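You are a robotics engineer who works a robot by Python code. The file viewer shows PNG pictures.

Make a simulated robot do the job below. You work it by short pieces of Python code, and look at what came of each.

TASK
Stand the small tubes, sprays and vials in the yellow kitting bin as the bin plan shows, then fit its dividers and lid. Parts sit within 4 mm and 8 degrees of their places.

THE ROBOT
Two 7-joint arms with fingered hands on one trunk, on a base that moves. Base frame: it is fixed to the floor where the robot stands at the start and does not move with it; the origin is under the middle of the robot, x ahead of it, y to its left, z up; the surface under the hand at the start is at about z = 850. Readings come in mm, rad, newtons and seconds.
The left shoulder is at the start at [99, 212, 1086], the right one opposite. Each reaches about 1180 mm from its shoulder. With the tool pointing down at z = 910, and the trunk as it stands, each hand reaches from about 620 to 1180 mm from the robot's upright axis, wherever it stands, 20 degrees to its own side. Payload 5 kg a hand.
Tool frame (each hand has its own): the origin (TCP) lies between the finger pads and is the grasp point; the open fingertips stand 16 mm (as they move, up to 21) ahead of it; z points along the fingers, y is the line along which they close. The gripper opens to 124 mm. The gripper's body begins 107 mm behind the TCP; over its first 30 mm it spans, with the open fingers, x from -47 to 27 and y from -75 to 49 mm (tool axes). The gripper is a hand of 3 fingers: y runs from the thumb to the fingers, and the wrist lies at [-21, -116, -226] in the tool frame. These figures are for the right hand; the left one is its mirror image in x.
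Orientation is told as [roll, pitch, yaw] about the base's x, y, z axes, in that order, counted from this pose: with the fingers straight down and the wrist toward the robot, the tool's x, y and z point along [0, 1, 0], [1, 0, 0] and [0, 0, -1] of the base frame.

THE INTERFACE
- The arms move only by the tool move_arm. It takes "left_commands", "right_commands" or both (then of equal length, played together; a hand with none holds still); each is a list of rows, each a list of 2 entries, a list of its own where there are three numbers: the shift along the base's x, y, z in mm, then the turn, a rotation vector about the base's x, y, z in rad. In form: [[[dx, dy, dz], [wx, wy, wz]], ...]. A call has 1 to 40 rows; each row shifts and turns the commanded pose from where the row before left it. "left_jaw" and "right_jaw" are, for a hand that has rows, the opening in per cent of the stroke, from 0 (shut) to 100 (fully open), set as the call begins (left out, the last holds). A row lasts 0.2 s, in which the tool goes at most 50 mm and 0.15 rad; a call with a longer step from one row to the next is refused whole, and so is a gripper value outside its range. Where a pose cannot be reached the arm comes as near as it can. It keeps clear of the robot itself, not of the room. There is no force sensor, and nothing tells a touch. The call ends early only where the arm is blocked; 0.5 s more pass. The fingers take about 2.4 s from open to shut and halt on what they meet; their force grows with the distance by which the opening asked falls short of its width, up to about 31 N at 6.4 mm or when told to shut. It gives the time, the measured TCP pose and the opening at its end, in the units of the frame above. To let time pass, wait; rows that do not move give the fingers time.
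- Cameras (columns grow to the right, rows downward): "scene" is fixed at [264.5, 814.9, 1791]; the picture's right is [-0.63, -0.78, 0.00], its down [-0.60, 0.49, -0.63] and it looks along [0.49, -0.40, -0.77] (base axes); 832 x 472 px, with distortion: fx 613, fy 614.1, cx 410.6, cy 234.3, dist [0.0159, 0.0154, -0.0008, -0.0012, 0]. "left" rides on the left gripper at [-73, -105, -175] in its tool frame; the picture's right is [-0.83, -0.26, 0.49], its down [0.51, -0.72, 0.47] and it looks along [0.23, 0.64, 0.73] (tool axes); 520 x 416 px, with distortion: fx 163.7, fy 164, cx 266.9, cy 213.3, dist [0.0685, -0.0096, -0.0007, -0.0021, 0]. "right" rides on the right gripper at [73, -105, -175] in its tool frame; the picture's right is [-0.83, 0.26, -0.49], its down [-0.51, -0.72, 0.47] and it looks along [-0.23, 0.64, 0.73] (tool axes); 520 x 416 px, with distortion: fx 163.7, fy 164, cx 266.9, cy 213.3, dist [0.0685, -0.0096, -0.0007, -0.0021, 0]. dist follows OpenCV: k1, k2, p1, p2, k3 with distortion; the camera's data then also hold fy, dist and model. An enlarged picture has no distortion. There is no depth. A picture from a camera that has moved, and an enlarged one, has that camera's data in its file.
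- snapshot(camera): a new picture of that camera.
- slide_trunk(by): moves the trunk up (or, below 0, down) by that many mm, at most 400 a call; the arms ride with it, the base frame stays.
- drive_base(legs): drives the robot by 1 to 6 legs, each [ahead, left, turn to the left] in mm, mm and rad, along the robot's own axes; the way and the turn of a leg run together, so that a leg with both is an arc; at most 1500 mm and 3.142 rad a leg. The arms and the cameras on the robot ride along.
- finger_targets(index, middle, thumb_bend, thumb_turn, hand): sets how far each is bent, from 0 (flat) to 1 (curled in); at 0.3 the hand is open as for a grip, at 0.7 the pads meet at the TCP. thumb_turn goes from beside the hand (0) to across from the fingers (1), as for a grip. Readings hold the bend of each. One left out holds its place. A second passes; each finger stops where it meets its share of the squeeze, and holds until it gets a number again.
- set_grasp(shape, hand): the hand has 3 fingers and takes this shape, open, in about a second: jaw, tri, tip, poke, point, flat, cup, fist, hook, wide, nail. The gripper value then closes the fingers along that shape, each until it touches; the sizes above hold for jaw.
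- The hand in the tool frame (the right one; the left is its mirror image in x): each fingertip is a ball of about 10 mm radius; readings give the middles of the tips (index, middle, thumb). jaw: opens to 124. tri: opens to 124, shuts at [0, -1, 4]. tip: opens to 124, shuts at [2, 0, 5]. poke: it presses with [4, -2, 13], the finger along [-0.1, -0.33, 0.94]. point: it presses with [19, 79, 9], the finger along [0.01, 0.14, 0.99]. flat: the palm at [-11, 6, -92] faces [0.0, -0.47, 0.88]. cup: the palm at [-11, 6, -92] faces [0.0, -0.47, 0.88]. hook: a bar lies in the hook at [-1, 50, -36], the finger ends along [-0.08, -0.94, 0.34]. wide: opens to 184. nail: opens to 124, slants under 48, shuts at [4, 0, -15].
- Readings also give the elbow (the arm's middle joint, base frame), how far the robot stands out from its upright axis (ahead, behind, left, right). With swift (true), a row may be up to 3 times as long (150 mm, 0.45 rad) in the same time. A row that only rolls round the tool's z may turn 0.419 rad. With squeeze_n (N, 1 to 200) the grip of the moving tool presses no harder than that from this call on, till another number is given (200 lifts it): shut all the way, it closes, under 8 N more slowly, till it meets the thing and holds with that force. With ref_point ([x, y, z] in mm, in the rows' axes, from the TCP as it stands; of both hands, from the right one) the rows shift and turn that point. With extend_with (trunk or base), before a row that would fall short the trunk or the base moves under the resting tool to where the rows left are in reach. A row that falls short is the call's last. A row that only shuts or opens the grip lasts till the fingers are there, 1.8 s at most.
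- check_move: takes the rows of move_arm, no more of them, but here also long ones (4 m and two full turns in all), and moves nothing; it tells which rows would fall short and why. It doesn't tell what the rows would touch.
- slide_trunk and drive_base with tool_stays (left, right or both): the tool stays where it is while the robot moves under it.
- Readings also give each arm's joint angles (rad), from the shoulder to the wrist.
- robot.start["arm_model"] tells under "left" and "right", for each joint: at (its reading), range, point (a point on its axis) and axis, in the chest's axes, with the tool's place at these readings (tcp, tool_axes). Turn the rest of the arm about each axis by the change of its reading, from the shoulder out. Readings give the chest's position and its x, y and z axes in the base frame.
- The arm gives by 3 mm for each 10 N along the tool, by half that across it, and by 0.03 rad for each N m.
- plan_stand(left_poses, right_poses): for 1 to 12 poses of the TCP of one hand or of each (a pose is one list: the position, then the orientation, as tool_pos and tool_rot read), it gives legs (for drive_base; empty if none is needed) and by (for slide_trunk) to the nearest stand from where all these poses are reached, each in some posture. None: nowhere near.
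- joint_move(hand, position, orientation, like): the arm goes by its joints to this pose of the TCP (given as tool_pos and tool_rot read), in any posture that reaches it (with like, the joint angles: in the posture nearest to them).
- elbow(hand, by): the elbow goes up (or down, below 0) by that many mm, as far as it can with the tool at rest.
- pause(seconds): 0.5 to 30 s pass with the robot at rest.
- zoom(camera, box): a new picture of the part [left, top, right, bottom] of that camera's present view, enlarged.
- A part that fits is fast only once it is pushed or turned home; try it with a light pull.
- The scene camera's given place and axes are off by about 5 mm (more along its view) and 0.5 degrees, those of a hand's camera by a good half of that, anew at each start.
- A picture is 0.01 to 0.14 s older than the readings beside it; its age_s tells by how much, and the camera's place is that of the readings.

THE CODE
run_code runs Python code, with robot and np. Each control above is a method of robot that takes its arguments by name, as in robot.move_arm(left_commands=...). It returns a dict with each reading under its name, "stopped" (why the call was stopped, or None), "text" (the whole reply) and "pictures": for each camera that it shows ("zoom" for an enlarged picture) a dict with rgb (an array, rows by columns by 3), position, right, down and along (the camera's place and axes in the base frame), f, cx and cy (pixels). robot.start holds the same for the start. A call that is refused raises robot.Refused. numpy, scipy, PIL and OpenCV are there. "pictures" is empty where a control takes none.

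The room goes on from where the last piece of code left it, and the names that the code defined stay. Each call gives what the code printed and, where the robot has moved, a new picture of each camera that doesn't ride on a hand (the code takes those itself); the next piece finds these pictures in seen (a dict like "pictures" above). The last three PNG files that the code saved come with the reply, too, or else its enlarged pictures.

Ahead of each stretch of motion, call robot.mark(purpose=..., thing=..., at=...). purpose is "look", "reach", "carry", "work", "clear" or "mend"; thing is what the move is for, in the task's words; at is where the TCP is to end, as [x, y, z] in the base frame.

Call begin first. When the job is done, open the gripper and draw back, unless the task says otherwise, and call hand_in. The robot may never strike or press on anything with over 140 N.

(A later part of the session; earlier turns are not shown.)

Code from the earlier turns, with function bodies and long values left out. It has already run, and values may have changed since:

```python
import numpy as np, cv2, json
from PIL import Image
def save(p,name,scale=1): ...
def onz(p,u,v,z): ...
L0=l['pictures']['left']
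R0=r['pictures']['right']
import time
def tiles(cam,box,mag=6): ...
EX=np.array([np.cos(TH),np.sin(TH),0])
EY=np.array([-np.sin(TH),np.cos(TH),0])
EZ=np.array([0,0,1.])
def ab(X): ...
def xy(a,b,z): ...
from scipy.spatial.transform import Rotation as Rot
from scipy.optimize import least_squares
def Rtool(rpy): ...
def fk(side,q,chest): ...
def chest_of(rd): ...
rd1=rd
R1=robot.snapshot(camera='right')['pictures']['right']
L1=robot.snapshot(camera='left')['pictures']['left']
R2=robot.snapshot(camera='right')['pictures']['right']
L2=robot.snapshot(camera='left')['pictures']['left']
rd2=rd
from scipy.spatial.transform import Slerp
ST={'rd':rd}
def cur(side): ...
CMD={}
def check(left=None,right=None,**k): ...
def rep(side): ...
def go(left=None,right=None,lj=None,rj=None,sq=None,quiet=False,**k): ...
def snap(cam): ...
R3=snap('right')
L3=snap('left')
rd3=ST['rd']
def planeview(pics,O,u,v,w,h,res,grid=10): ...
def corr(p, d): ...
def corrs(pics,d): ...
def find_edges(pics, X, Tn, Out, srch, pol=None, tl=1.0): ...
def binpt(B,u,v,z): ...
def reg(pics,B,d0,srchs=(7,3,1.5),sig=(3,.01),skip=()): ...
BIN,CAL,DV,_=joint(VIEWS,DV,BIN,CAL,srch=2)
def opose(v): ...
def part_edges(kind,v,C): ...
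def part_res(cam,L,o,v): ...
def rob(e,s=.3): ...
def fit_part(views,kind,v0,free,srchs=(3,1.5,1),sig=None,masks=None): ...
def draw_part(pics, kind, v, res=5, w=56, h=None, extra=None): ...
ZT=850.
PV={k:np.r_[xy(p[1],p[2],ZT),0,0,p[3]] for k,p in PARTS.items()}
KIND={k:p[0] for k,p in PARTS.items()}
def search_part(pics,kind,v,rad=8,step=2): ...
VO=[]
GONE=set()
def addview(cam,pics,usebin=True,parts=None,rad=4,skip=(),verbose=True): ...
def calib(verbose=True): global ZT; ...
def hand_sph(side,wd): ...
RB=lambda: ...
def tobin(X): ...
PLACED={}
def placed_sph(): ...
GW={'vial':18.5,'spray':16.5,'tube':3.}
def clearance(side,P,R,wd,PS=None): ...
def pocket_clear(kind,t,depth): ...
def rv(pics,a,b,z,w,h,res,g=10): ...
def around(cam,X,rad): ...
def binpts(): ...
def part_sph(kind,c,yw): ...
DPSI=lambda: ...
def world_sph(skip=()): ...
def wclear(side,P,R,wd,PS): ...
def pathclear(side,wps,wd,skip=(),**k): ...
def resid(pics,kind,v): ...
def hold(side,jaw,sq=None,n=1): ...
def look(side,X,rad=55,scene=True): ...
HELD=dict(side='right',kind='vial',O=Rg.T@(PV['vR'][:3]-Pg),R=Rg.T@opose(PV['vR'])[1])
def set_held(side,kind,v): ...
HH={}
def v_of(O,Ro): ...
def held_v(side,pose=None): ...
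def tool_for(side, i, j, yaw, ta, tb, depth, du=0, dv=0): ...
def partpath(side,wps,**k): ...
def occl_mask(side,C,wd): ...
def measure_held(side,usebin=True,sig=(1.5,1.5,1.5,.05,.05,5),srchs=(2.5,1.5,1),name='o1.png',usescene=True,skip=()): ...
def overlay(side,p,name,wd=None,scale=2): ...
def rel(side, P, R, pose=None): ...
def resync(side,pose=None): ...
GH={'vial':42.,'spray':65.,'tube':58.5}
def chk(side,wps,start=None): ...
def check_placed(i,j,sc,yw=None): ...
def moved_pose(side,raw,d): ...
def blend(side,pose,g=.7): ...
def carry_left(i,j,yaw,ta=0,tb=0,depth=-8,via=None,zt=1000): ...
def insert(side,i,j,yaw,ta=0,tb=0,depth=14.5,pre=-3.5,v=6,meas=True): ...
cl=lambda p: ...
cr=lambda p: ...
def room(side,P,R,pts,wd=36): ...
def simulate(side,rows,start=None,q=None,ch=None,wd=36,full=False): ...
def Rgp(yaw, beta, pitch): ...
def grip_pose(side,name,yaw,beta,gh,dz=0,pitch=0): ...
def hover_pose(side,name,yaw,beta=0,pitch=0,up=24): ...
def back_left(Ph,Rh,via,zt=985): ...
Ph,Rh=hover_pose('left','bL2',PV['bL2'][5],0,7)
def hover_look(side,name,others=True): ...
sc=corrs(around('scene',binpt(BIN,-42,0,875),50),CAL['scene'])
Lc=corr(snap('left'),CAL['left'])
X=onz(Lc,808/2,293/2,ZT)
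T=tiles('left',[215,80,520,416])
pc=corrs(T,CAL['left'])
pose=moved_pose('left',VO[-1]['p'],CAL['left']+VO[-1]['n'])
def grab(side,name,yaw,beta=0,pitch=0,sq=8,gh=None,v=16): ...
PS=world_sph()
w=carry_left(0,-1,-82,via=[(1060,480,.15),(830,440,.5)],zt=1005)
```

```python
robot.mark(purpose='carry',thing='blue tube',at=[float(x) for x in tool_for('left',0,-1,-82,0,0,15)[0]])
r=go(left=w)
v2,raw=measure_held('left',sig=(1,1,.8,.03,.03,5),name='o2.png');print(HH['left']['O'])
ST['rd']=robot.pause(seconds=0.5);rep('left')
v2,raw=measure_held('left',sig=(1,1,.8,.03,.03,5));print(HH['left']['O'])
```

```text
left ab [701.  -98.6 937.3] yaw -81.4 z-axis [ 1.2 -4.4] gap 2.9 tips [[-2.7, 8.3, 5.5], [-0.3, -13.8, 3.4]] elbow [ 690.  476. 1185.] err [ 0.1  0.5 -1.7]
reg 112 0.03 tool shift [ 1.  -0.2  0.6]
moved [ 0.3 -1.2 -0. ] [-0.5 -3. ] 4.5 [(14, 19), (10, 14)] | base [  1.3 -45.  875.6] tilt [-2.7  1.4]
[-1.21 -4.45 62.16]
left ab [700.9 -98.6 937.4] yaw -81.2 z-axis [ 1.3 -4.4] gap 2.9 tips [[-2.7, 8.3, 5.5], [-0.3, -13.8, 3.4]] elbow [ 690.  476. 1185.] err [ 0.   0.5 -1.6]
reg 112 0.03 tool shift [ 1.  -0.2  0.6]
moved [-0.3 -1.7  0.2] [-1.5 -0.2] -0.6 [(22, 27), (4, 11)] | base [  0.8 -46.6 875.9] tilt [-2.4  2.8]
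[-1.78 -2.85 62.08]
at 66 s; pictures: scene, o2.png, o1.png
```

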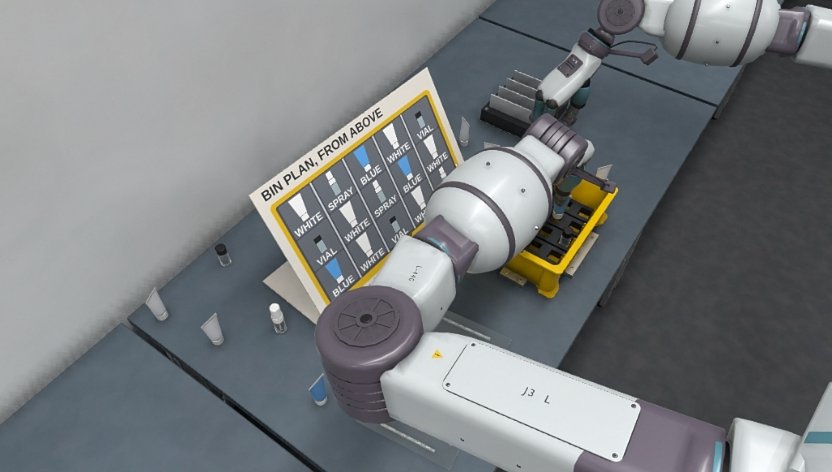

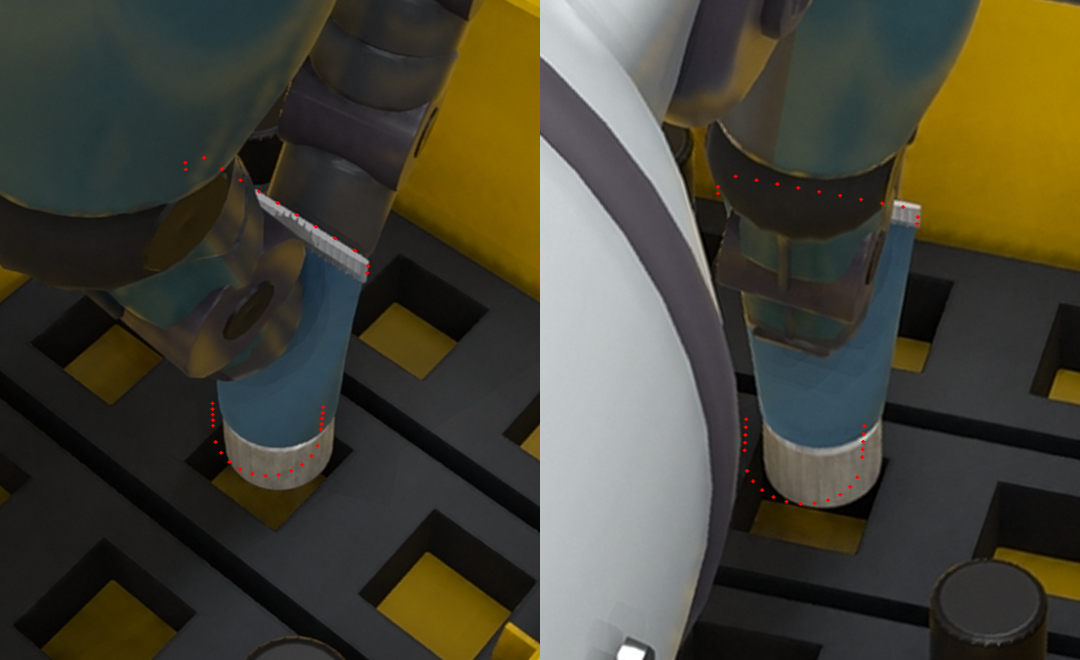

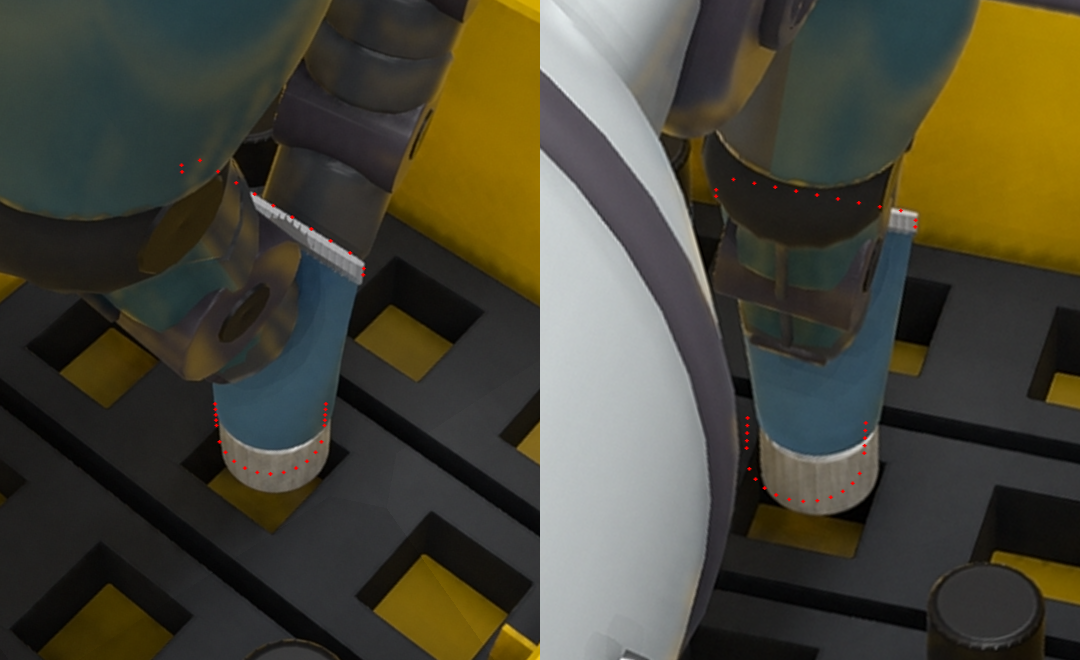

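```python
def edge_map(pics,M,w=110,res=4):
    C=pics[0]['position'];d=M-C;d/=np.linalg.norm(d);u=np.cross(d,EZ);u/=np.linalg.norm(u);vv=np.cross(d,u)
    im=np.sqrt(planeview(pics,M,u,vv,w,w,res,0).astype(np.float32));im=cv2.GaussianBlur(im,(0,0),1.6)
    gx=cv2.Sobel(im,cv2.CV_32F,1,0)/8;gy=cv2.Sobel(im,cv2.CV_32F,0,1)/8
    def px(X):
        r=X-C;Q=C+r*(((M-C)@d)/(r@d))[...,None]-M;return np.stack([(Q@u+w/2)*res,(Q@vv+w/2)*res],-1)
    return gx,gy,px
def coarse(views,masks,kind,v,piv,tr=12,sh=(0,)):
    O,R=opose(v);G=O+R[:,2]*piv;ts=np.radians(np.arange(-tr,tr+.1,.6));TX,TY=np.meshgrid(ts,ts)
    RR=Rot.from_rotvec(np.c_[TX.ravel(),TY.ravel(),TX.ravel()*0]).as_matrix();best=(-1,)
    pre=[]
    for p,m in zip(views,masks):
        L,T,N,tag=part_edges(kind,v,p[0]['position']);X=L@R.T+O;k=(L[:,2]<30)&m(X)
        if k.sum():pre.append((edge_map(p,O+R[:,2]*20),X[k]-G,N[k]@R.T))
    for dz in sh:
        sc=np.zeros(len(RR))
        for (gx,gy,px),X,N in pre:
            Y=np.einsum('kij,nj->kni',RR,X)+G+dz*R[:,2];a=px(Y);n=px(Y+N*.5)-a;n/=np.linalg.norm(n,axis=-1,keepdims=True)+1e-9
            ax,ay=a[...,0].astype(np.float32),a[...,1].astype(np.float32)
            g=cv2.remap(gx,ax,ay,cv2.INTER_LINEAR)*n[...,:1]+cv2.remap(gy,ax,ay,cv2.INTER_LINEAR)*n[...,1:]
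            s=np.maximum(0,-g[...,2]) if kind=='tube' else np.linalg.norm(g,axis=-1)
            sc+=np.minimum(s,.6).sum(1)
        k=sc.argmax()
        if sc[k]>best[0]:best=(sc[k],k,dz)
    _,k,dz=best;return v_of(G+RR[k]@(O-G)+dz*R[:,2],RR[k]@R)
def part_obs(pics,kind,v,srch,mask=None):
    L,T,N,tag=part_edges(kind,v,pics[0]['position']);O,R=opose(v);X=L@R.T+O
    if mask is not None: k=mask(X,L,tag);L,T,N,tag,X=L[k],T[k],N[k],tag[k],X[k]
    pol=[np.array([-.3,-.3,-1.1]) if (kind=='tube' and t<2) else None for t in tag]
    o=find_edges(pics,X,T@R.T,N@R.T,srch,pol);o=o[o[:,5]>.1];i=o[:,0].astype(int);return L[i],o,tag[i]
def fit_held(views,masks,kind,v0,piv,sp,st,srchs):
    # prior: the grip point stays (sp mm), the part may swing (st rad)
    v=v0.copy();O0,R0=opose(v0);G0=O0+R0[:,2]*piv;free=[0,1,2,3,4]+([5] if kind=='tube' else [])
    v=coarse(views,masks,kind,v0,piv,tr=min(12,np.degrees(st)*2.5),sh=(-1,0,1))
    for s in srchs:
        ob=[part_obs(p,kind,v,s,m) for p,m in zip(views,masks)]
        def f(x):
            w=v.copy();w[free]=x;O,R=opose(w)
            return np.concatenate([rob(part_res(p[0],L,o,w),max(.3,s/4)) for p,(L,o,_) in zip(views,ob)]+[(O+R[:,2]*piv-G0)/sp,(w[3:5]-v0[3:5])/st,[(w[5]-v0[5])/8]])
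        so=least_squares(f,v[free],x_scale=np.array([1,1,1,.02,.02,3])[free]);v[free]=so.x
    es=[part_res(p[0],L,o,v) for p,(L,o,_) in zip(views,ob)]
    return v,[(int((np.abs(e)<.4).sum()),len(e)) for e in es],np.sqrt(np.diag(np.linalg.inv(so.jac.T@so.jac)))[:3]
def measure_held(side,usebin=True,sp=1.2,st=.08,srchs=(2,1.2,.8),name='o1.png',usescene=True,skip=(),sig=None):
    v=held_v(side);kind=HH[side]['kind'];wd=GW[kind];X=v[:3]+[0,0,28]
    raw=around(side,np.vstack([X,binpt(BIN,np.array([-55,55,-55,55.]),np.array([-100,-100,100,100.]),np.full(4,869.))]) if usebin else X,35 if usebin else 60)
    d=CAL[side].copy();pose=cur(side)
    if usebin:
        d2,o,e=reg(raw,BIN,d,srchs=(3,1.5,1),sig=(1,.003),skip=list(PLACED)+list(skip))
        p2=moved_pose(side,raw[0],d2);print('reg',len(o),round(e,2),'tool shift',ab(p2[0]-pose[0]).round(1))
        if len(o)>20 and e<.15:d=d2;pose=p2
    v=held_v(side,pose);pc=corrs(raw,d);sc=corrs(around('scene',X,55),CAL['scene'])
    vs=[pc,sc] if usescene else [pc];ms=[occl_mask(side,p[0]['position'],wd) for p in vs]
    v2,q,sd=fit_held(vs,ms,kind,v,GH[kind],sp,st,srchs)
    O,Ro=opose(v2);print('moved',ab(v2[:3]-v[:3]).round(1),np.degrees(v2[3:5]-v[3:5]).round(1),round(v2[5]-v[5],1),q,'sd',sd,'| base',tobin(O)[0].round(1),'tilt',np.degrees(RB().T@Ro[:,2])[:2].round(1))
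    HH[side].update(O=pose[1].T@(O-pose[0]),R=pose[1].T@Ro);HH[side]['pose']=pose
    Image.fromarray(np.hstack([draw_part(p,kind,v2,res=5,w=90,h=110) for p in(pc,sc)])).save(name)
    return v2,raw
v2,raw=measure_held('left');print(HH['left']['O'],HH['left']['R'][:,2])
```

```text
reg 112 0.02 tool shift [ 1.  -0.2  0.6]
moved [-3.3  2.5 -0.3] [1.  3.3] 1.1 [(31, 32), (21, 21)] sd [0.15 0.16 0.3 ] | base [ -2.4 -44.1 875.6] tilt [0.5 0.9]
[-4.69 -5.79 62.11] [ 0.02  0.06 -1.  ]
at 66 s; pictures: o1.png
```

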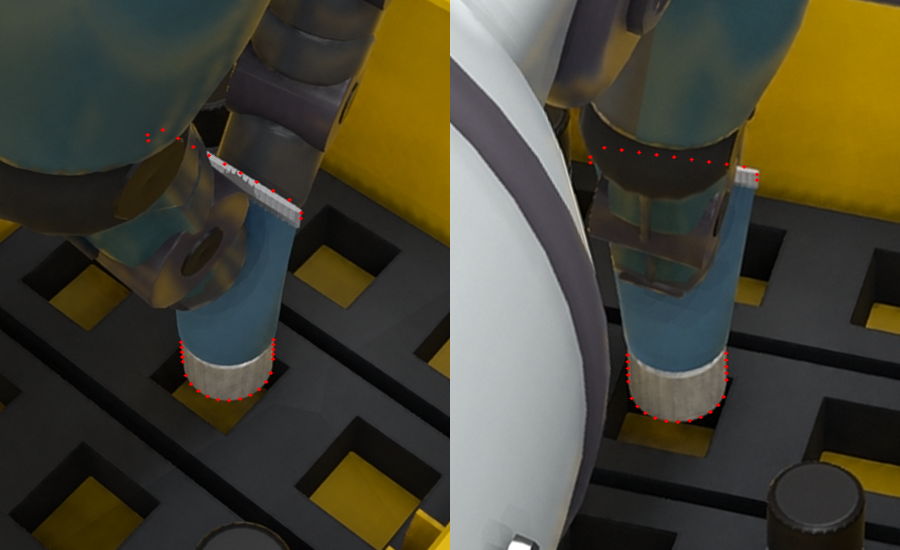

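```python
def approach(side,i,j,yaw,ta=0,tb=0,depth=-2.5,v=3.5,**k):
    resync(side,HH[side]['pose']);go(**{side:[(*tool_for(side,i,j,yaw,ta,tb,depth),v)]})
    measure_held(side,sp=.5,st=.02,**k)
approach('left',0,-1,-82)
```

```text
left ab [ 702.8 -100.1  933.6] yaw -81.2 z-axis [ 2.  -3.3] gap 2.9 tips [[-2.7, 8.3, 5.5], [-0.3, -13.8, 3.4]] elbow [ 689.  472. 1188.] err [-1.  -0.4 -0. ]
reg 124 0.02 tool shift [-1.   1.1 -0.4]
moved [ 3.3 -0.9  0.8] [ 1.2 -2.1] -1.4 [(30, 31), (23, 23)] sd [0.15 0.15 0.27] | base [  1.5 -44.  871.5] tilt [-2.5 -0.8]
at 67 s; pictures: scene, o1.png
```

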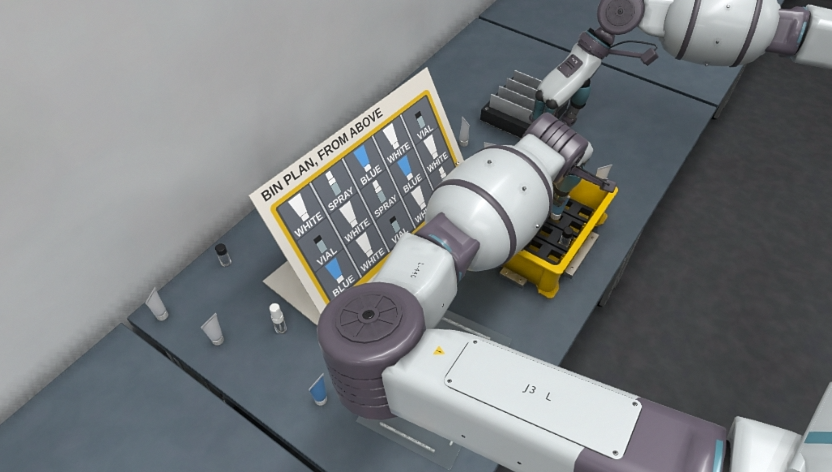

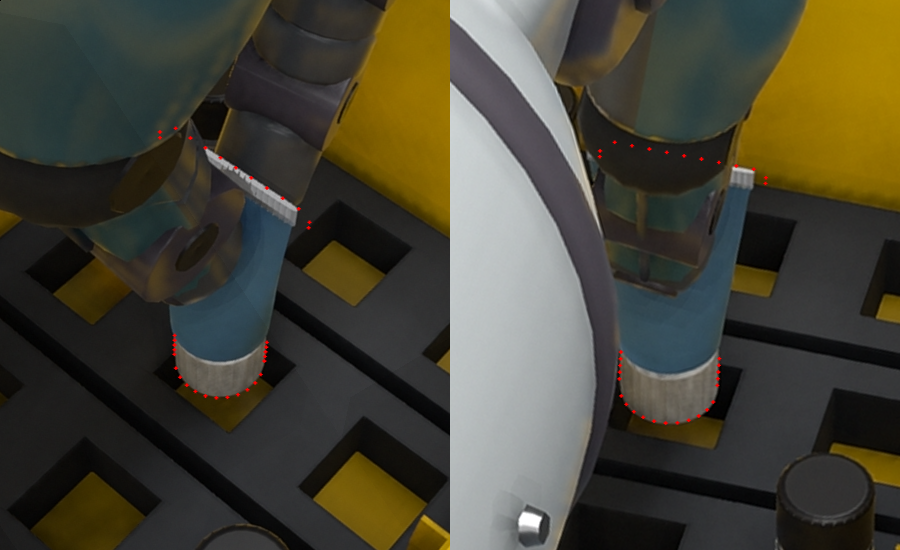

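```python
def camF(p):
    C=np.stack([p['right'],p['down'],p['along']],1).astype(float);U,_,Vt=np.linalg.svd(C);return U@Vt
MOUNT={}
for s,p in(('left',L0),('right',R0)):
    P=np.array(robot.start[s+'_tool_pos']);R=Rtool(robot.start[s+'_tool_rot']);MOUNT[s]=(R.T@(p['position']-P),R.T@camF(p));print(s,MOUNT[s][0],np.round(MOUNT[s][1].T,3).tolist())
for s,p,r_ in(('left',L1,rd1),('right',R1,rd1),('left',L3,rd3),('right',R3,rd3)):
    P=np.array(r_[s+'_tool_pos']);R=Rtool(r_[s+'_tool_rot']);print(s,R.T@(p['position']-P),Rot.from_matrix((R.T@camF(p))@MOUNT[s][1].T).as_rotvec()*1000)
def pose_pic(side,p):
    R=camF(p)@MOUNT[side][1].T;return np.array(p['position'])-R@MOUNT[side][0],R
def moved_pose(side,raw,d):
    c0_,c1_=corr(raw,CAL[side]),corr(raw,d);dR=camF(c1_)@camF(c0_).T
    P,R=pose_pic(side,raw);return c1_['position']+dR@(P-c0_['position']),dR@R
print(ab(pose_pic('left',raw[0])[0]),ab(pose_pic('left',raw[-1])[0]),ab(pose_pic('left',snap('left'))[0]),ab(cur('left')[0]))
```

```text
left [ -72.1  -104.45 -178.  ] [[-0.831, -0.262, 0.491], [0.506, -0.723, 0.471], [0.232, 0.64, 0.733]]
right [  72.1  -104.55 -174.31] [[-0.83, 0.263, -0.492], [-0.507, -0.721, 0.471], [-0.231, 0.641, 0.732]]
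left [ -73.55 -106.2  -174.3 ] [-5.48  1.78 -1.03]
right [  72.45 -105.57 -173.93] [-0.56  0.53 -0.69]
left [ -74.26 -104.77 -175.17] [0.7  4.46 1.68]
right [  72.48 -104.99 -173.99] [-0.32  0.83  0.49]
[696.33 -98.31 935.69] [696.33 -98.31 935.69] [ 701.51 -100.71  932.95] [ 702.77 -100.08  933.6 ]
at 67 s; pictures: none, as the robot has not moved
```

```python
Fs=[]
for s,p,r_ in(('left',L0,robot.start),('right',R0,robot.start),('left',L1,rd1),('right',R1,rd1),('left',L2,rd2),('right',R2,rd2),('left',L3,rd3),('right',R3,rd3)):
    F=Rtool(r_[s+'_tool_rot']).T@camF(p)
    if s=='left':F=np.diag([-1,1,1])@F@np.diag([-1,1,1])
    Fs.append(F)
Fm=Rot.from_matrix(Fs).mean().as_matrix();print(np.round(Fm.T,4).tolist())
MOUNT={'right':(np.array([73,-105,-175.]),Fm),'left':(np.array([-73,-105,-175.]),np.diag([-1,1,1])@Fm@np.diag([-1,1,1]))}
d2,o,e=reg(raw,BIN,CAL['left'],srchs=(3,1.5,1),sig=(1,.003),skip=list(PLACED));pprev=moved_pose('left',raw[0],d2);print('before',ab(pprev[0]),'target was',ab(CMD['left'][0]))
def measure_held(side,usebin=True,sp=1.2,st=.08,srchs=(2,1.2,.8),name='o1.png',usescene=True,skip=(),sig=None,vw=None):
    time.sleep(.6)
    v=held_v(side);kind=HH[side]['kind'];wd=GW[kind];X=v[:3]+[0,0,28]
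    raw=around(side,np.vstack([X,binpt(BIN,np.array([-55,55,-55,55.]),np.array([-100,-100,100,100.]),np.full(4,869.))]) if usebin else X,35 if usebin else 60)
    if np.linalg.norm(raw[0]['position']-raw[-1]['position'])>.15:print('tiles differ',raw[0]['position']-raw[-1]['position'])
    d=CAL[side].copy();pose=pose_pic(side,raw[0])
    if usebin:
        d2,o,e=reg(raw,BIN,d,srchs=(3,1.5,1),sig=(1,.003),skip=list(PLACED)+list(skip))
        p2=moved_pose(side,raw[0],d2);print('reg',len(o),round(e,2),'shift',ab(p2[0]-pose[0]).round(1),'true-cmd',ab(p2[0]-CMD[side][0]).round(1),(ab(Rot.from_matrix(p2[1]@CMD[side][1].T).as_rotvec())*57.3).round(1))
        if len(o)>20 and e<.15:d=d2;pose=p2
    v=held_v(side,pose) if vw is None else vw;pc=corrs(raw,d);sc=corrs(around('scene',X,55),CAL['scene'])
    vs=[pc,sc] if usescene else [pc];ms=[occl_mask(side,p[0]['position'],wd) for p in vs]
    v2,q,sd=fit_held(vs,ms,kind,v,GH[kind],sp,st,srchs)
    O,Ro=opose(v2);print('moved',ab(v2[:3]-v[:3]).round(1),np.degrees(v2[3:5]-v[3:5]).round(1),round(v2[5]-v[5],1),q,'sd',sd,'| base',tobin(O)[0].round(1),'tilt',np.degrees(RB().T@Ro[:,2])[:2].round(1))
    HH[side].update(O=pose[1].T@(O-pose[0]),R=pose[1].T@Ro);HH[side]['pose']=pose
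    print('in hand: base',HH[side]['O'].round(1),'grip',(HH[side]['O']+GH[kind]*HH[side]['R'][:,2]).round(1))
    Image.fromarray(np.hstack([draw_part(p,kind,v2,res=5,w=90,h=110) for p in(pc,sc)])).save(name)
    return v2,raw
v2,raw=measure_held('left',sp=2,srchs=(3,2,1.2,.8))
```

```text
[[-0.8299, 0.2621, -0.4925], [-0.5074, -0.7216, 0.471], [-0.2319, 0.6408, 0.7319]]
before [698.06 -98.42 939.09] target was [703.79 -99.72 933.61]
reg 124 0.03 shift [-1.   1.1 -0.4] true-cmd [-2.5  0.2  1.7] [ 0.2 -0.2  0.2]
moved [ 0.6  0.5 -2.5] [ 0.2 -0.2] 0.4 [(32, 32), (21, 23)] sd [0.17 0.18 0.34] | base [  1.6 -44.1 871.2] tilt [-2.8 -0.9]
in hand: base [-0.9 -4.9 64. ] grip [-2.4 -0.8  5.6]
at 67 s; pictures: o1.png
```

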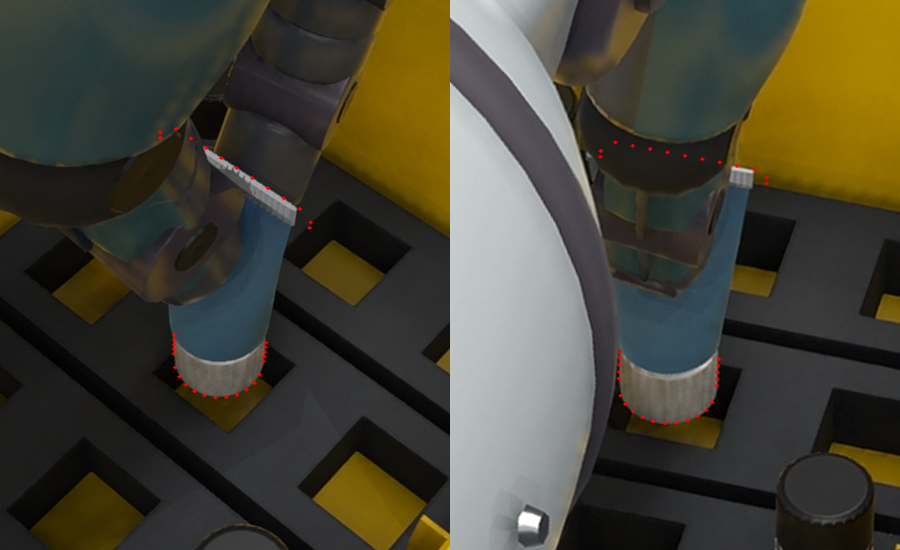

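```python
def part_obs(pics,kind,v,srch,mask=None):
    L,T,N,tag=part_edges(kind,v,pics[0]['position']);O,R=opose(v);X=L@R.T+O
    if mask is not None: k=mask(X,L,tag);L,T,N,tag,X=L[k],T[k],N[k],tag[k],X[k]
    pol=[np.array([-.2,-.2,-1.2]) if kind=='tube' else None for t in tag]
    o=find_edges(pics,X,T@R.T,N@R.T,srch,pol);o=o[o[:,5]>.1];i=o[:,0].astype(int);return L[i],o,tag[i]
vw=v2.copy();vw[3:5]=0
v2,raw=measure_held('left',sp=2,srchs=(3,2,1.2,.8),vw=vw)
```

```text
reg 124 0.03 shift [-1.   1.1 -0.4] true-cmd [-2.5  0.2  1.7] [ 0.2 -0.2  0.3]
moved [-0.3  0.   0. ] [0.8 0.2] -1.7 [(31, 31), (21, 21)] sd [0.16 0.17 0.33] | base [  1.3 -44.1 871.2] tilt [-0.  -0.8]
in hand: base [-1.2 -4.9 63.9] grip [ 0.2 -0.6  5.6]
at 67 s; pictures: o1.png
```

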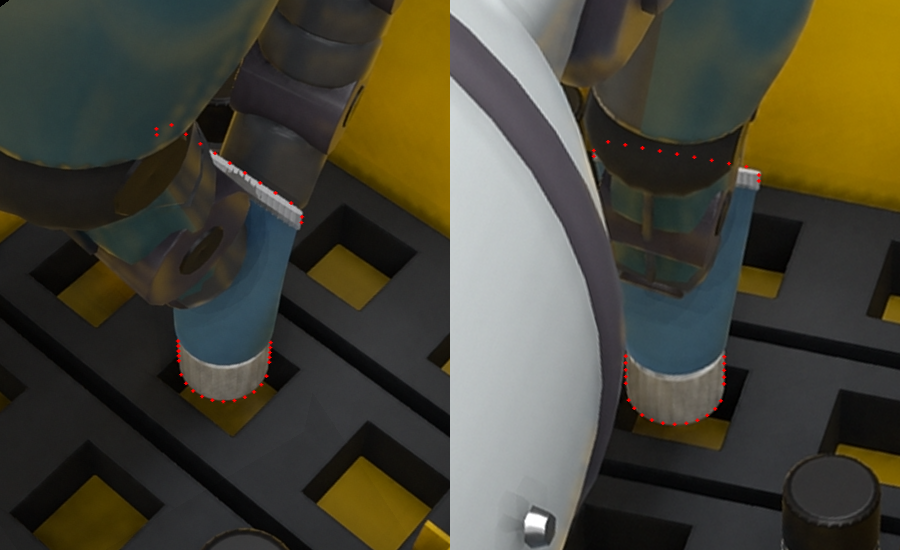

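```python
def base_now(side):
    P,R=HH[side]['pose'];return tobin(P+R@HH[side]['O'])[0],RB().T@R@HH[side]['R'][:,2]
def enter(side,i,j,depth,v=5,gain=1.0,meas=True):
    # translation only: centre the foot over the pocket, then go down along the part's axis
    B,ax=base_now(side);resync(side,HH[side]['pose']);P,R=CMD[side];zf=BIN['zf'];w=[]
    def at(dep,mid): 
        M=np.array([i*42,j*44,zf-mid]);T=M-ax*(dep-mid)/ax[2];D=T-B;D[:2]*=gain;return P+RB()@D
    h=B[2]-zf
    if h>0:
        w.append((at(-min(h,max(1.8,h*.45)),0),R,2.5 if h<5 else 4));w.append((at(min(depth,2),0),R,4))
    if depth>2:w.append((at(depth,depth/2),R,v))
    go(**{side:w},acc=1)
    if meas:measure_held(side,sp=.4,st=.015,skip=[(i,j)])
enter('left',0,-1,4)
```

```text
left ab [700.8 -99.2 928.4] yaw -81.2 z-axis [ 2.  -3.3] gap 2.9 tips [[-2.7, 8.3, 5.5], [-0.3, -13.8, 3.4]] elbow [ 689.  469. 1187.] err [ 0.9  0.3 -0.4]
reg 104 0.02 shift [-0.8  0.7  0.8] true-cmd [-0.4  0.3  0.7] [ 0. -0. -0.]
moved [ 0.2 -0.2  0.5] [-0.3 -0.3] 0.3 [(30, 30), (16, 19)] sd [0.14 0.14 0.24] | base [ -0.2 -43.8 865.8] tilt [-0.3 -0.4]
in hand: base [-1.1 -4.7 63.5] grip [ 0.1 -0.8  5.1]
at 68 s; pictures: scene, o1.png
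```

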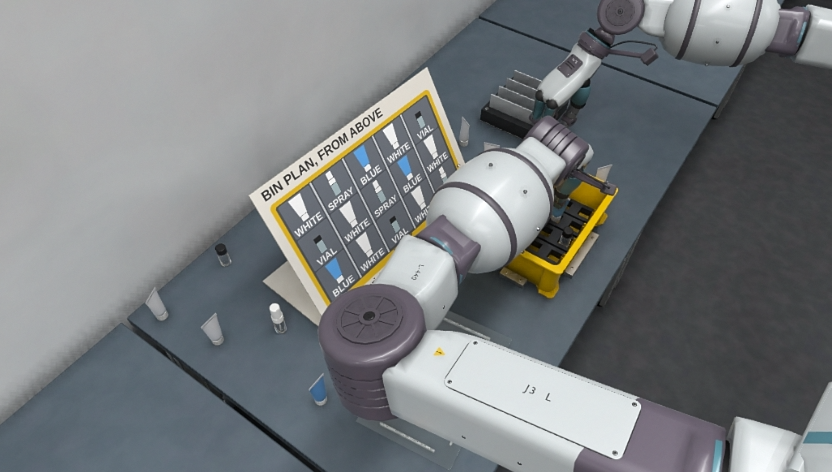

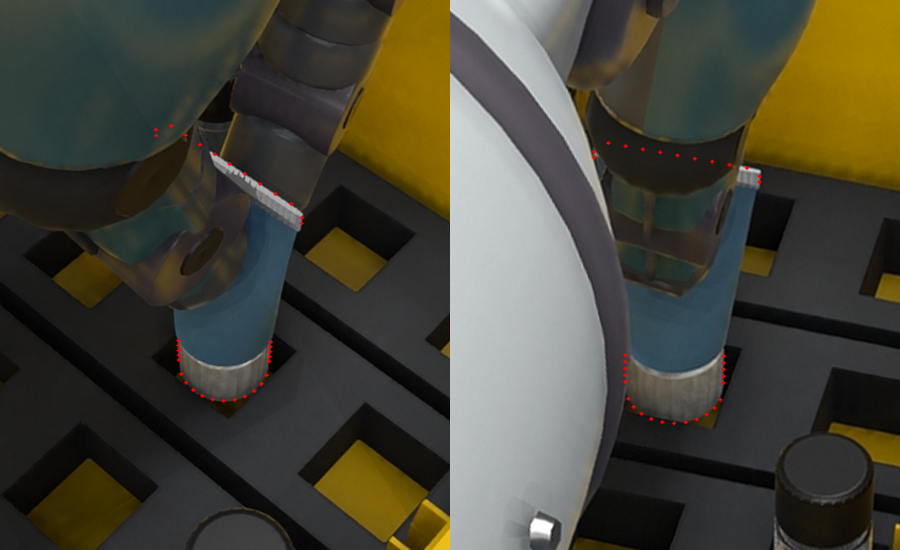

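```python
enter('left',0,-1,15,meas=False)
def release(side,i,j,jaw,thing):
    v=held_v(side,CMD[side]);yw=v[5]-DPSI();kind=HH[side]['kind']
    robot.mark(purpose='clear',thing=thing,at=[float(x) for x in CMD[side][0]+[0,0,80]])
    print('open clearance',round(float(wclear(side,*CMD[side],jaw*1.24+1,world_sph())),1))
    hold(side,jaw);PLACED[(i,j)]=(kind,yw);HH.pop(side)
release('left',0,-1,26,'blue tube')
Ph,Rh=hover_pose('left','vL2',-75,-15,0)
w=back_left(Ph,Rh,[(720,60,0.05),(830,440,.4),(1050,480,.8)]);w.insert(-2,(Ph+25*EY-15*EX+[0,0,55],Rh));print(pathclear('left',w,33));check(left=w)
```

```text
left ab [ 700.7 -101.4  915.6] yaw -81.2 z-axis [ 2.  -3.3] gap 2.9 tips [[-2.7, 8.3, 5.5], [-0.3, -13.8, 3.4]] elbow [ 686.  472. 1179.] err [ 1.  -2.1 -1.7]
open clearance 21.5
left ab [ 700.7 -101.2  915.8] yaw -81.2 z-axis [ 2.  -3.3] gap 31.4 tips [[-1.6, 26.0, 4.7], [-0.2, -27.9, 4.0]] elbow [ 686.  472. 1179.] err [ 0.9 -1.9 -1.5]
[12.7, 14.0, 25.2, 37.1, 49.2, 45.4, 52.1, 54.6, 75.4, 111.0, 134.3, 117.5, 85.1, 69.6, 68.7, 74.9, 71.6, 70.2, 69.4, 66.1, 68.5, 67.8, 48.6, 28.9, 19.8]
left 25 board 41 wall 42 elbowz 1168 marg 0.45 err 0 elbow [ 666.  560. 1168.] q [ 1.67  0.47 -1.16  0.73  1.67 -1.03 -1.22] | ['every row is in reach']
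at 71 s; pictures: scene
```

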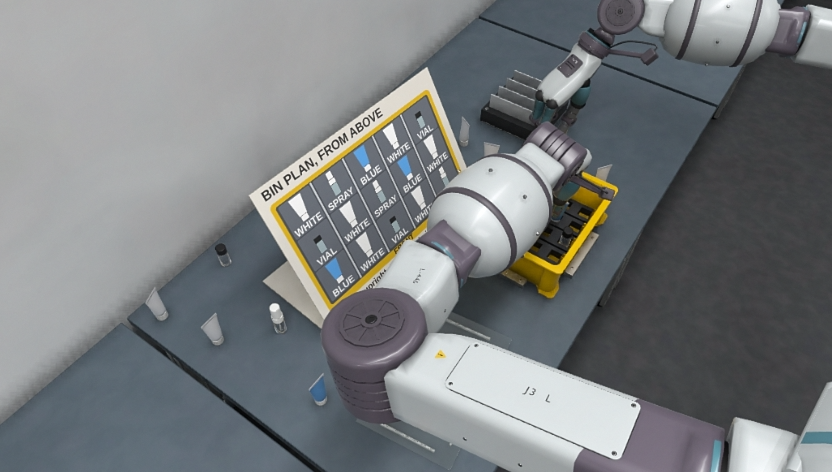

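```python
def hover_look(side,name,g=.8):
    time.sleep(.5);kind=KIND[name];X=PV[name][:3]+[0,0,30];raw=around(side,X,60);pc=corrs(raw,CAL[side])
    wd=ST['rd'][side+'_finger_gap'];m=occl_mask(side,pc[0]['position'],wd)
    v,q,_=fit_part([pc],kind,PV[name],[0,1]+([5] if kind=='tube' else []),srchs=(4,2,1),masks=[m])
    pose=pose_pic(side,raw[0]);dv=v[:3]-PV[name][:3]
    print(name,'hand-world',ab(dv).round(1),round(v[5]-PV[name][5],1),q,'pic-cmd',ab(pose[0]-CMD[side][0]).round(1),'read-cmd',ab(cur(side)[0]-CMD[side][0]).round(1))
    Image.fromarray(draw_part(pc,kind,v,res=5,w=110,h=110)).save('o1.png')
    ok=q[0][0]>=17 and q[0][0]>.7*q[0][1] and np.linalg.norm(dv)<4.5
    if ok:
        Pm=pose[0]-dv;Pm[2]=(pose[0][2]+cur(side)[0][2])/2;blend(side,(Pm,pose[1]),g)
        if kind=='tube':PV[name][5]=(PV[name][5]+v[5])/2
    return ok
def see_placed(*ij):
    sc=corrs(around('scene',np.array([binpt(BIN,i*42,j*44,885) for i,j in ij]),50),CAL['scene'])
    Image.fromarray(np.hstack([check_placed(i,j,sc) for i,j in ij])).save('o2.png')
robot.mark(purpose='reach',thing='vial',at=[float(x) for x in Ph-[0,0,29]])
r=go(left=w);print(hover_look('left','vL2'));see_placed((0,-1))
```

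```text
left ab [1161.7  355.2  922.1] yaw -75.1 z-axis [14.2  3.8] gap 31.7 tips [[-1.6, 26.0, 4.7], [-0.2, -27.9, 4.0]] elbow [ 670.  566. 1200.] err [ 0.4 -0.7 -2.9]
vL2 hand-world [1.1 0.5 0. ] 0.0 [(36, 36)] pic-cmd [-0.5  0.5 -0.5] read-cmd [ 0.4 -0.7 -2.9]
True
(0, -1) tube offset [ 0.1 -1.9  0. ] -87 [(13, 13)]
at 76 s; pictures: scene, o1.png, o2.png
```

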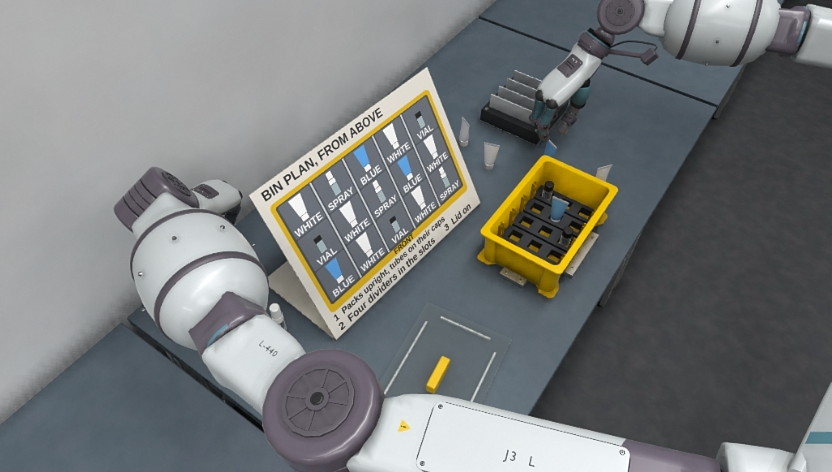

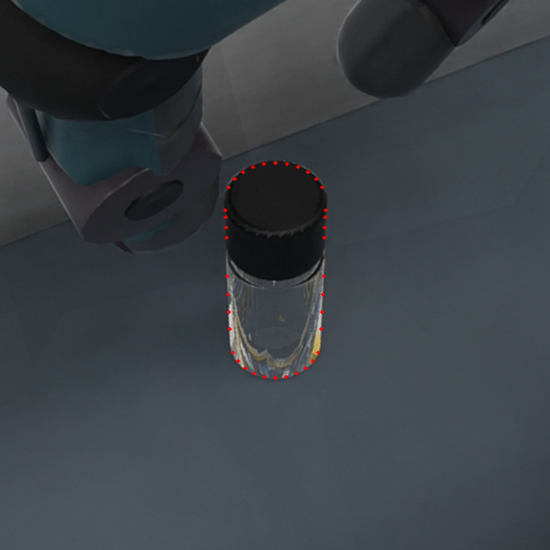

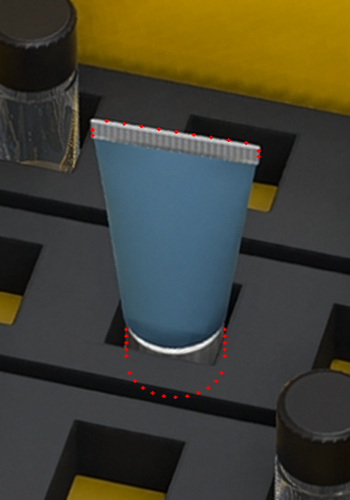

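```python
def grab(side,name,yaw,beta=0,pitch=0,sq=8,gh=None,v=16):
    kind=KIND[name];P,R=grip_pose(side,name,yaw,beta,gh or GH[kind],0,pitch);go(**{side:[(P,R,v)]})
    hold(side,0,sq);GONE.add(name)
    HELD['name']=name;O,Ro=opose(PV[name]);HELD.update(side=side,kind=kind,O=R.T@(O-P),R=R.T@Ro);HH[side]=dict(HELD)
    measure_held(side,False,sp=1.5,st=.06,srchs=(3,2,1.2,.8))
grab('left','vL2',-75,-15)
PS=world_sph()
print([(y,round(float(wclear('left',*tool_for('left',0,2,y,0,0,14),24,PS)),1)) for y in range(-30,11,5)])
```

```text
left ab [1164.4  355.5  895.4] yaw -74.9 z-axis [14.2  3.8] gap 31.7 tips [[-1.6, 26.0, 4.7], [-0.2, -27.9, 4.0]] elbow [ 666.  552. 1183.] err [ 3.1 -0.4 -0.6]
left ab [1164.3  355.6  895.4] yaw -74.9 z-axis [14.2  3.8] gap 12.9 tips [[-3.0, 14.5, 4.6], [0.1, -18.8, 4.5]] elbow [ 666.  552. 1183.] err [ 3.  -0.3 -0.6]
moved [-2.   0.1 -0.4] [1.6 1.9] 0.0 [(28, 32), (2, 6)] sd [0.59 0.18 0.86] | base [465.8 407.  848.8] tilt [ 1.4 -2. ]
in hand: base [-14.1  -1.8  44.7] grip [-2.7 -0.1  4.4]
[(-30, -4.3), (-25, -1.3), (-20, 1.9), (-15, 5.2), (-10, 7.5), (-5, 9.4), (0, 11.4), (5, 11.8), (10, 9.9)]
at 79 s; pictures: scene, o1.png
```

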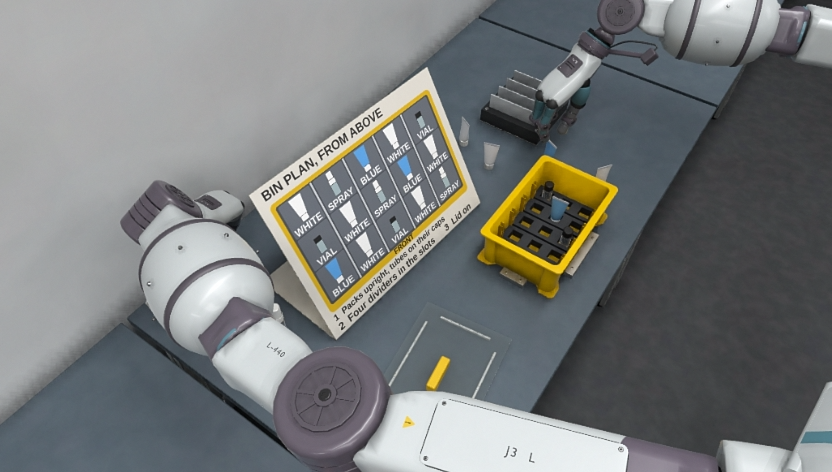

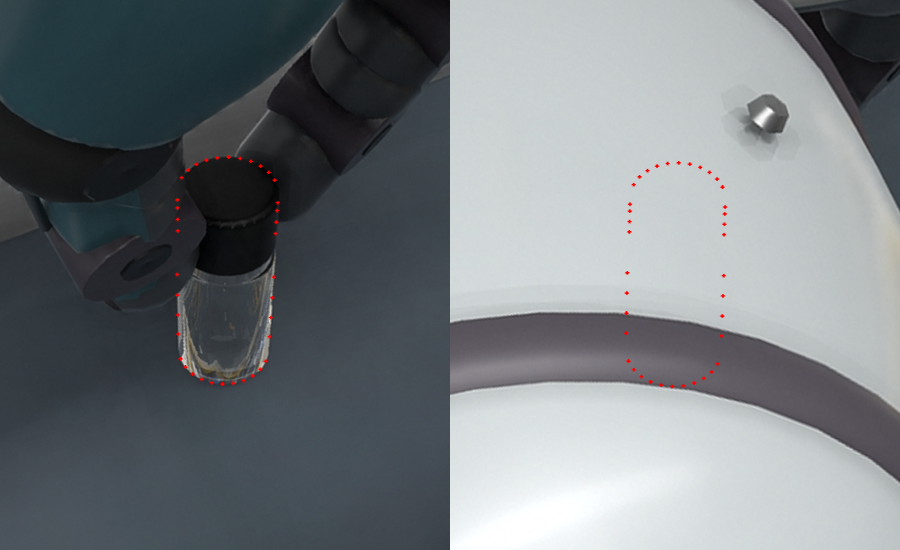

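```python
def occl_mask(side,C,wd):
    Qs=[];rs=[];ishand=np.linalg.norm(C-cur(side)[0])<260
    for s in([side] if ishand else ['left','right']):
        P,R=cur(s);S=hand_sph(s,wd if s==side else 20)
        if ishand:S=S[:-3]
        Qs.append(P+S[:,:3]@R.T);rs.append(S[:,3].copy())
        if not ishand:
            rs[-1][-2]=62;rs[-1][-1]=22
            pts=fk(s,ST['rd'][s+'_joint angles'],chest_of(ST['rd']))[2];t=np.linspace(0,1,10)[:,None]
            Qs.append(pts[3]*(1-t)+pts[5]*t);rs.append(np.array([70,60,55,55,60,72,74,68,52,45.]))
    Q=np.vstack(Qs);r=np.concatenate(rs)
    PS=world_sph([HH.get(side,{}).get('name')]+list(HOVER))
    if len(PS):
        PW=xy(BIN['a'],BIN['b'],0)+PS[:,:3]@RB().T;Q=np.vstack([Q,PW]);r=np.r_[r,PS[:,3]-1]
    def m(X,L=None,tag=None):
        D=X-C;n=np.linalg.norm(D,axis=1);D=D/n[:,None];t=(Q-C)@D.T
        d=np.sqrt(np.maximum(((Q-C)**2).sum(1)[:,None]-t*t,0))
        hid=((d<r[:,None]+.5)&(t<n[None]-3)&(t>60)).any(0)
        Xb=tobin(X);Cb=tobin(C)[0];s=(BIN['zr']-Xb[:,2])/(Cb[2]-Xb[:,2]);W=Xb+(Cb-Xb)*s[:,None]
        inb=(np.abs(Xb[:,0])<69)&(np.abs(Xb[:,1])<113)&(Xb[:,2]<BIN['zr'])
        hid|=inb&((np.abs(W[:,0])>68.5)|(np.abs(W[:,1])>112.5))
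        s=(BIN['zf']-Xb[:,2])/(Cb[2]-Xb[:,2]);W=Xb+(Cb-Xb)*s[:,None];pk=np.c_[np.round(Xb[:,0]/42)*42,np.round(Xb[:,1]/44)*44]
        hid|=inb&(Xb[:,2]<BIN['zf'])&(np.abs(W[:,:2]-pk).max(1)>11)
        return ~hid
    return m
HOVER=set()
_hl=hover_look
def hover_look(side,name,g=.8):
    HOVER.add(name)
    try: return _hl(side,name,g)
    finally: HOVER.discard(name)
measure_held('left',False,sp=1.5,st=.06,srchs=(3,2,1.2,.8))
w=carry_left(0,2,-3,via=[(1120,400,0),(1050,485,.15),(830,440,.45)],zt=990);print(pathclear('left',w,19));print(partpath('left',w));check(left=w)
```

```text
moved [ 0.2 -0.1  0. ] [ 0.1 -0.3] -0.0 [(29, 30), (0, 0)] sd [0.59 0.18 0.87] | base [466.  407.  848.8] tilt [ 1.1 -2. ]
in hand: base [-14.   -1.7  44.8] grip [-2.8 -0.1  4.3]
[32.6, 43.1, 64.1, 93.0, 114.2, 90.9, 76.4, 73.7, 75.3, 79.7, 81.9, 74.9, 74.2, 81.9, 107.5, 137.0, 136.3, 124.6, 89.6, 60.9, 48.1, 36.5, 21.3, 10.9, 10.2, 10.2]
[1.1, 11.6, 32.6, 61.5, 88.8, 73.1, 45.1, 42.0, 46.0, 63.1, 68.6, 44.4, 42.6, 53.6, 89.5, 105.2, 104.4, 103.6, 73.7, 33.4, 16.3, 7.3, 10.2, 15.2, 12.9, 8.0]
left 26 board 41 wall 40 elbowz 1173 marg 0.02 err 0 elbow [ 700.  414. 1242.] q [ 1.9   0.16 -1.83  1.98  0.82 -1.81  1.81] | ['every row is in reach']
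at 79 s; pictures: scene, o1.png
```

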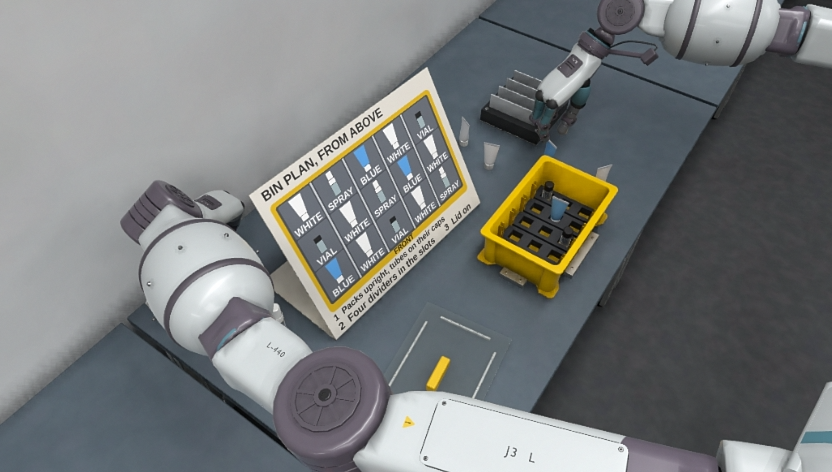

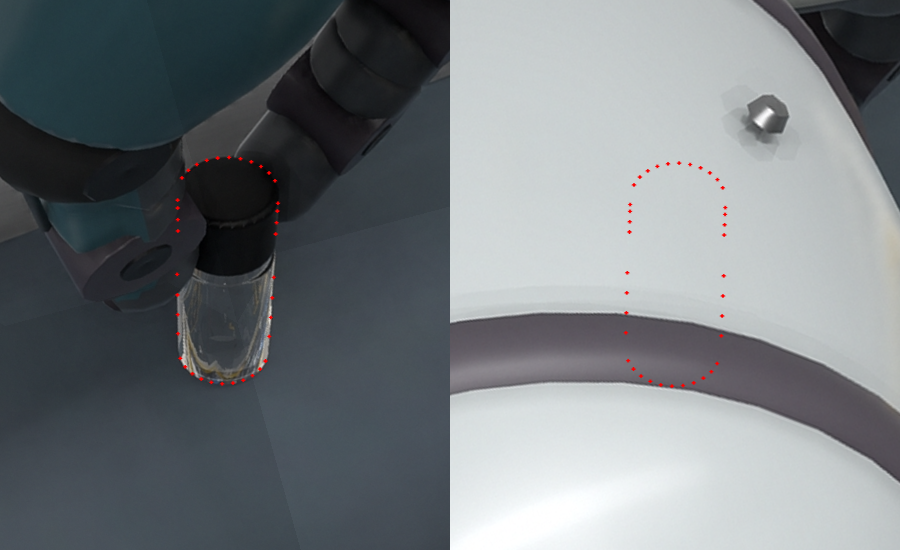

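```python
def carry(side,i,j,yaw,via,ta=0,tb=0,depth=-8,zt=1005,lift=(-10,0),tl=1.0):
    P,R=CMD[side];Ph,Rh=tool_for(side,i,j,yaw,ta,tb,depth);a,b,z=ab(P)
    sl=Slerp([0,1],Rot.from_matrix([R,Rh]));Rm=lambda t:sl(t).as_matrix()
    w=[(P+[0,0,22],R,14),(xy(a+lift[0],b+lift[1],zt-5),R,35)]
    for (aa,bb,t) in via: w.append((xy(aa,bb,zt+12),Rm(t),48))
    w+=[(np.r_[Ph[:2],zt+10],Rm(tl),48),(np.r_[Ph[:2],max(zt-30,Ph[2]+25)],Rh,28),(Ph+[0,0,12],Rh,22),(Ph,Rh,10)]
    return w
def vet(side,w,wd):
    a=pathclear(side,w,wd);b=partpath(side,w) if side in HH else [];print('hand',min(a[1:]),a[-3:],'part',min(b[2:-2]) if b else None);check(**{side:w})
w=carry('left',0,2,-7,[(1120,400,0),(1050,485,.15),(830,440,.4)],zt=1000,tl=.85);vet('left',w,19)
```

```text
hand 8.8 [9.7, 8.8, 8.8] part 15.1
left 27 board 41 wall 40 elbowz 1175 marg 0.09 err 0 elbow [ 698.  428. 1219.] q [ 1.85  0.19 -1.78  2.01  0.75 -1.81  1.71] | ['every row is in reach']
at 79 s; pictures: scene
```

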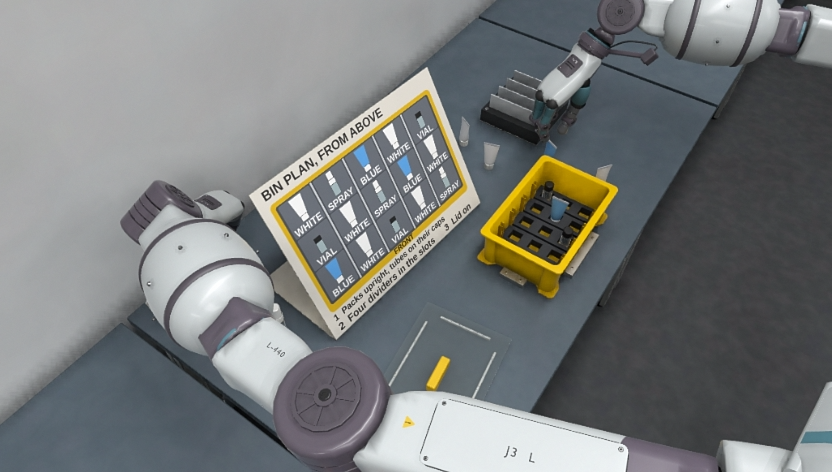

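```python
def mark(p,t,P): robot.mark(purpose=p,thing=t,at=[round(float(x),1) for x in P])
mark('carry','vial',w[-1][0]-[0,0,22])
r=go(left=w);v2,raw=measure_held('left',sp=1,st=.06,srchs=(2.5,1.5,.8))
```

```text
left ab [700.1  33.9 921.7] yaw -6.7 z-axis [ 3.7 14.8] gap 12.8 tips [[-3.0, 14.5, 4.6], [0.1, -18.8, 4.5]] elbow [ 698.  429. 1220.] err [ 1.1 -1.3 -1.9]
reg 88 0.02 shift [-0.3 -2.  -0.2] true-cmd [ 0.9 -1.9  0.2] [-0.1  0.1 -0.1]
moved [-0.4 -0.3  0.1] [-0.5  0.5] -0.0 [(32, 33), (0, 0)] sd [0.28 0.38 0.6 ] | base [  0.4  85.7 877. ] tilt [0.7 0.5]
in hand: base [-14.3  -2.   44.6] grip [-2.8 -0.   4.2]
at 84 s; pictures: scene, o1.png
```

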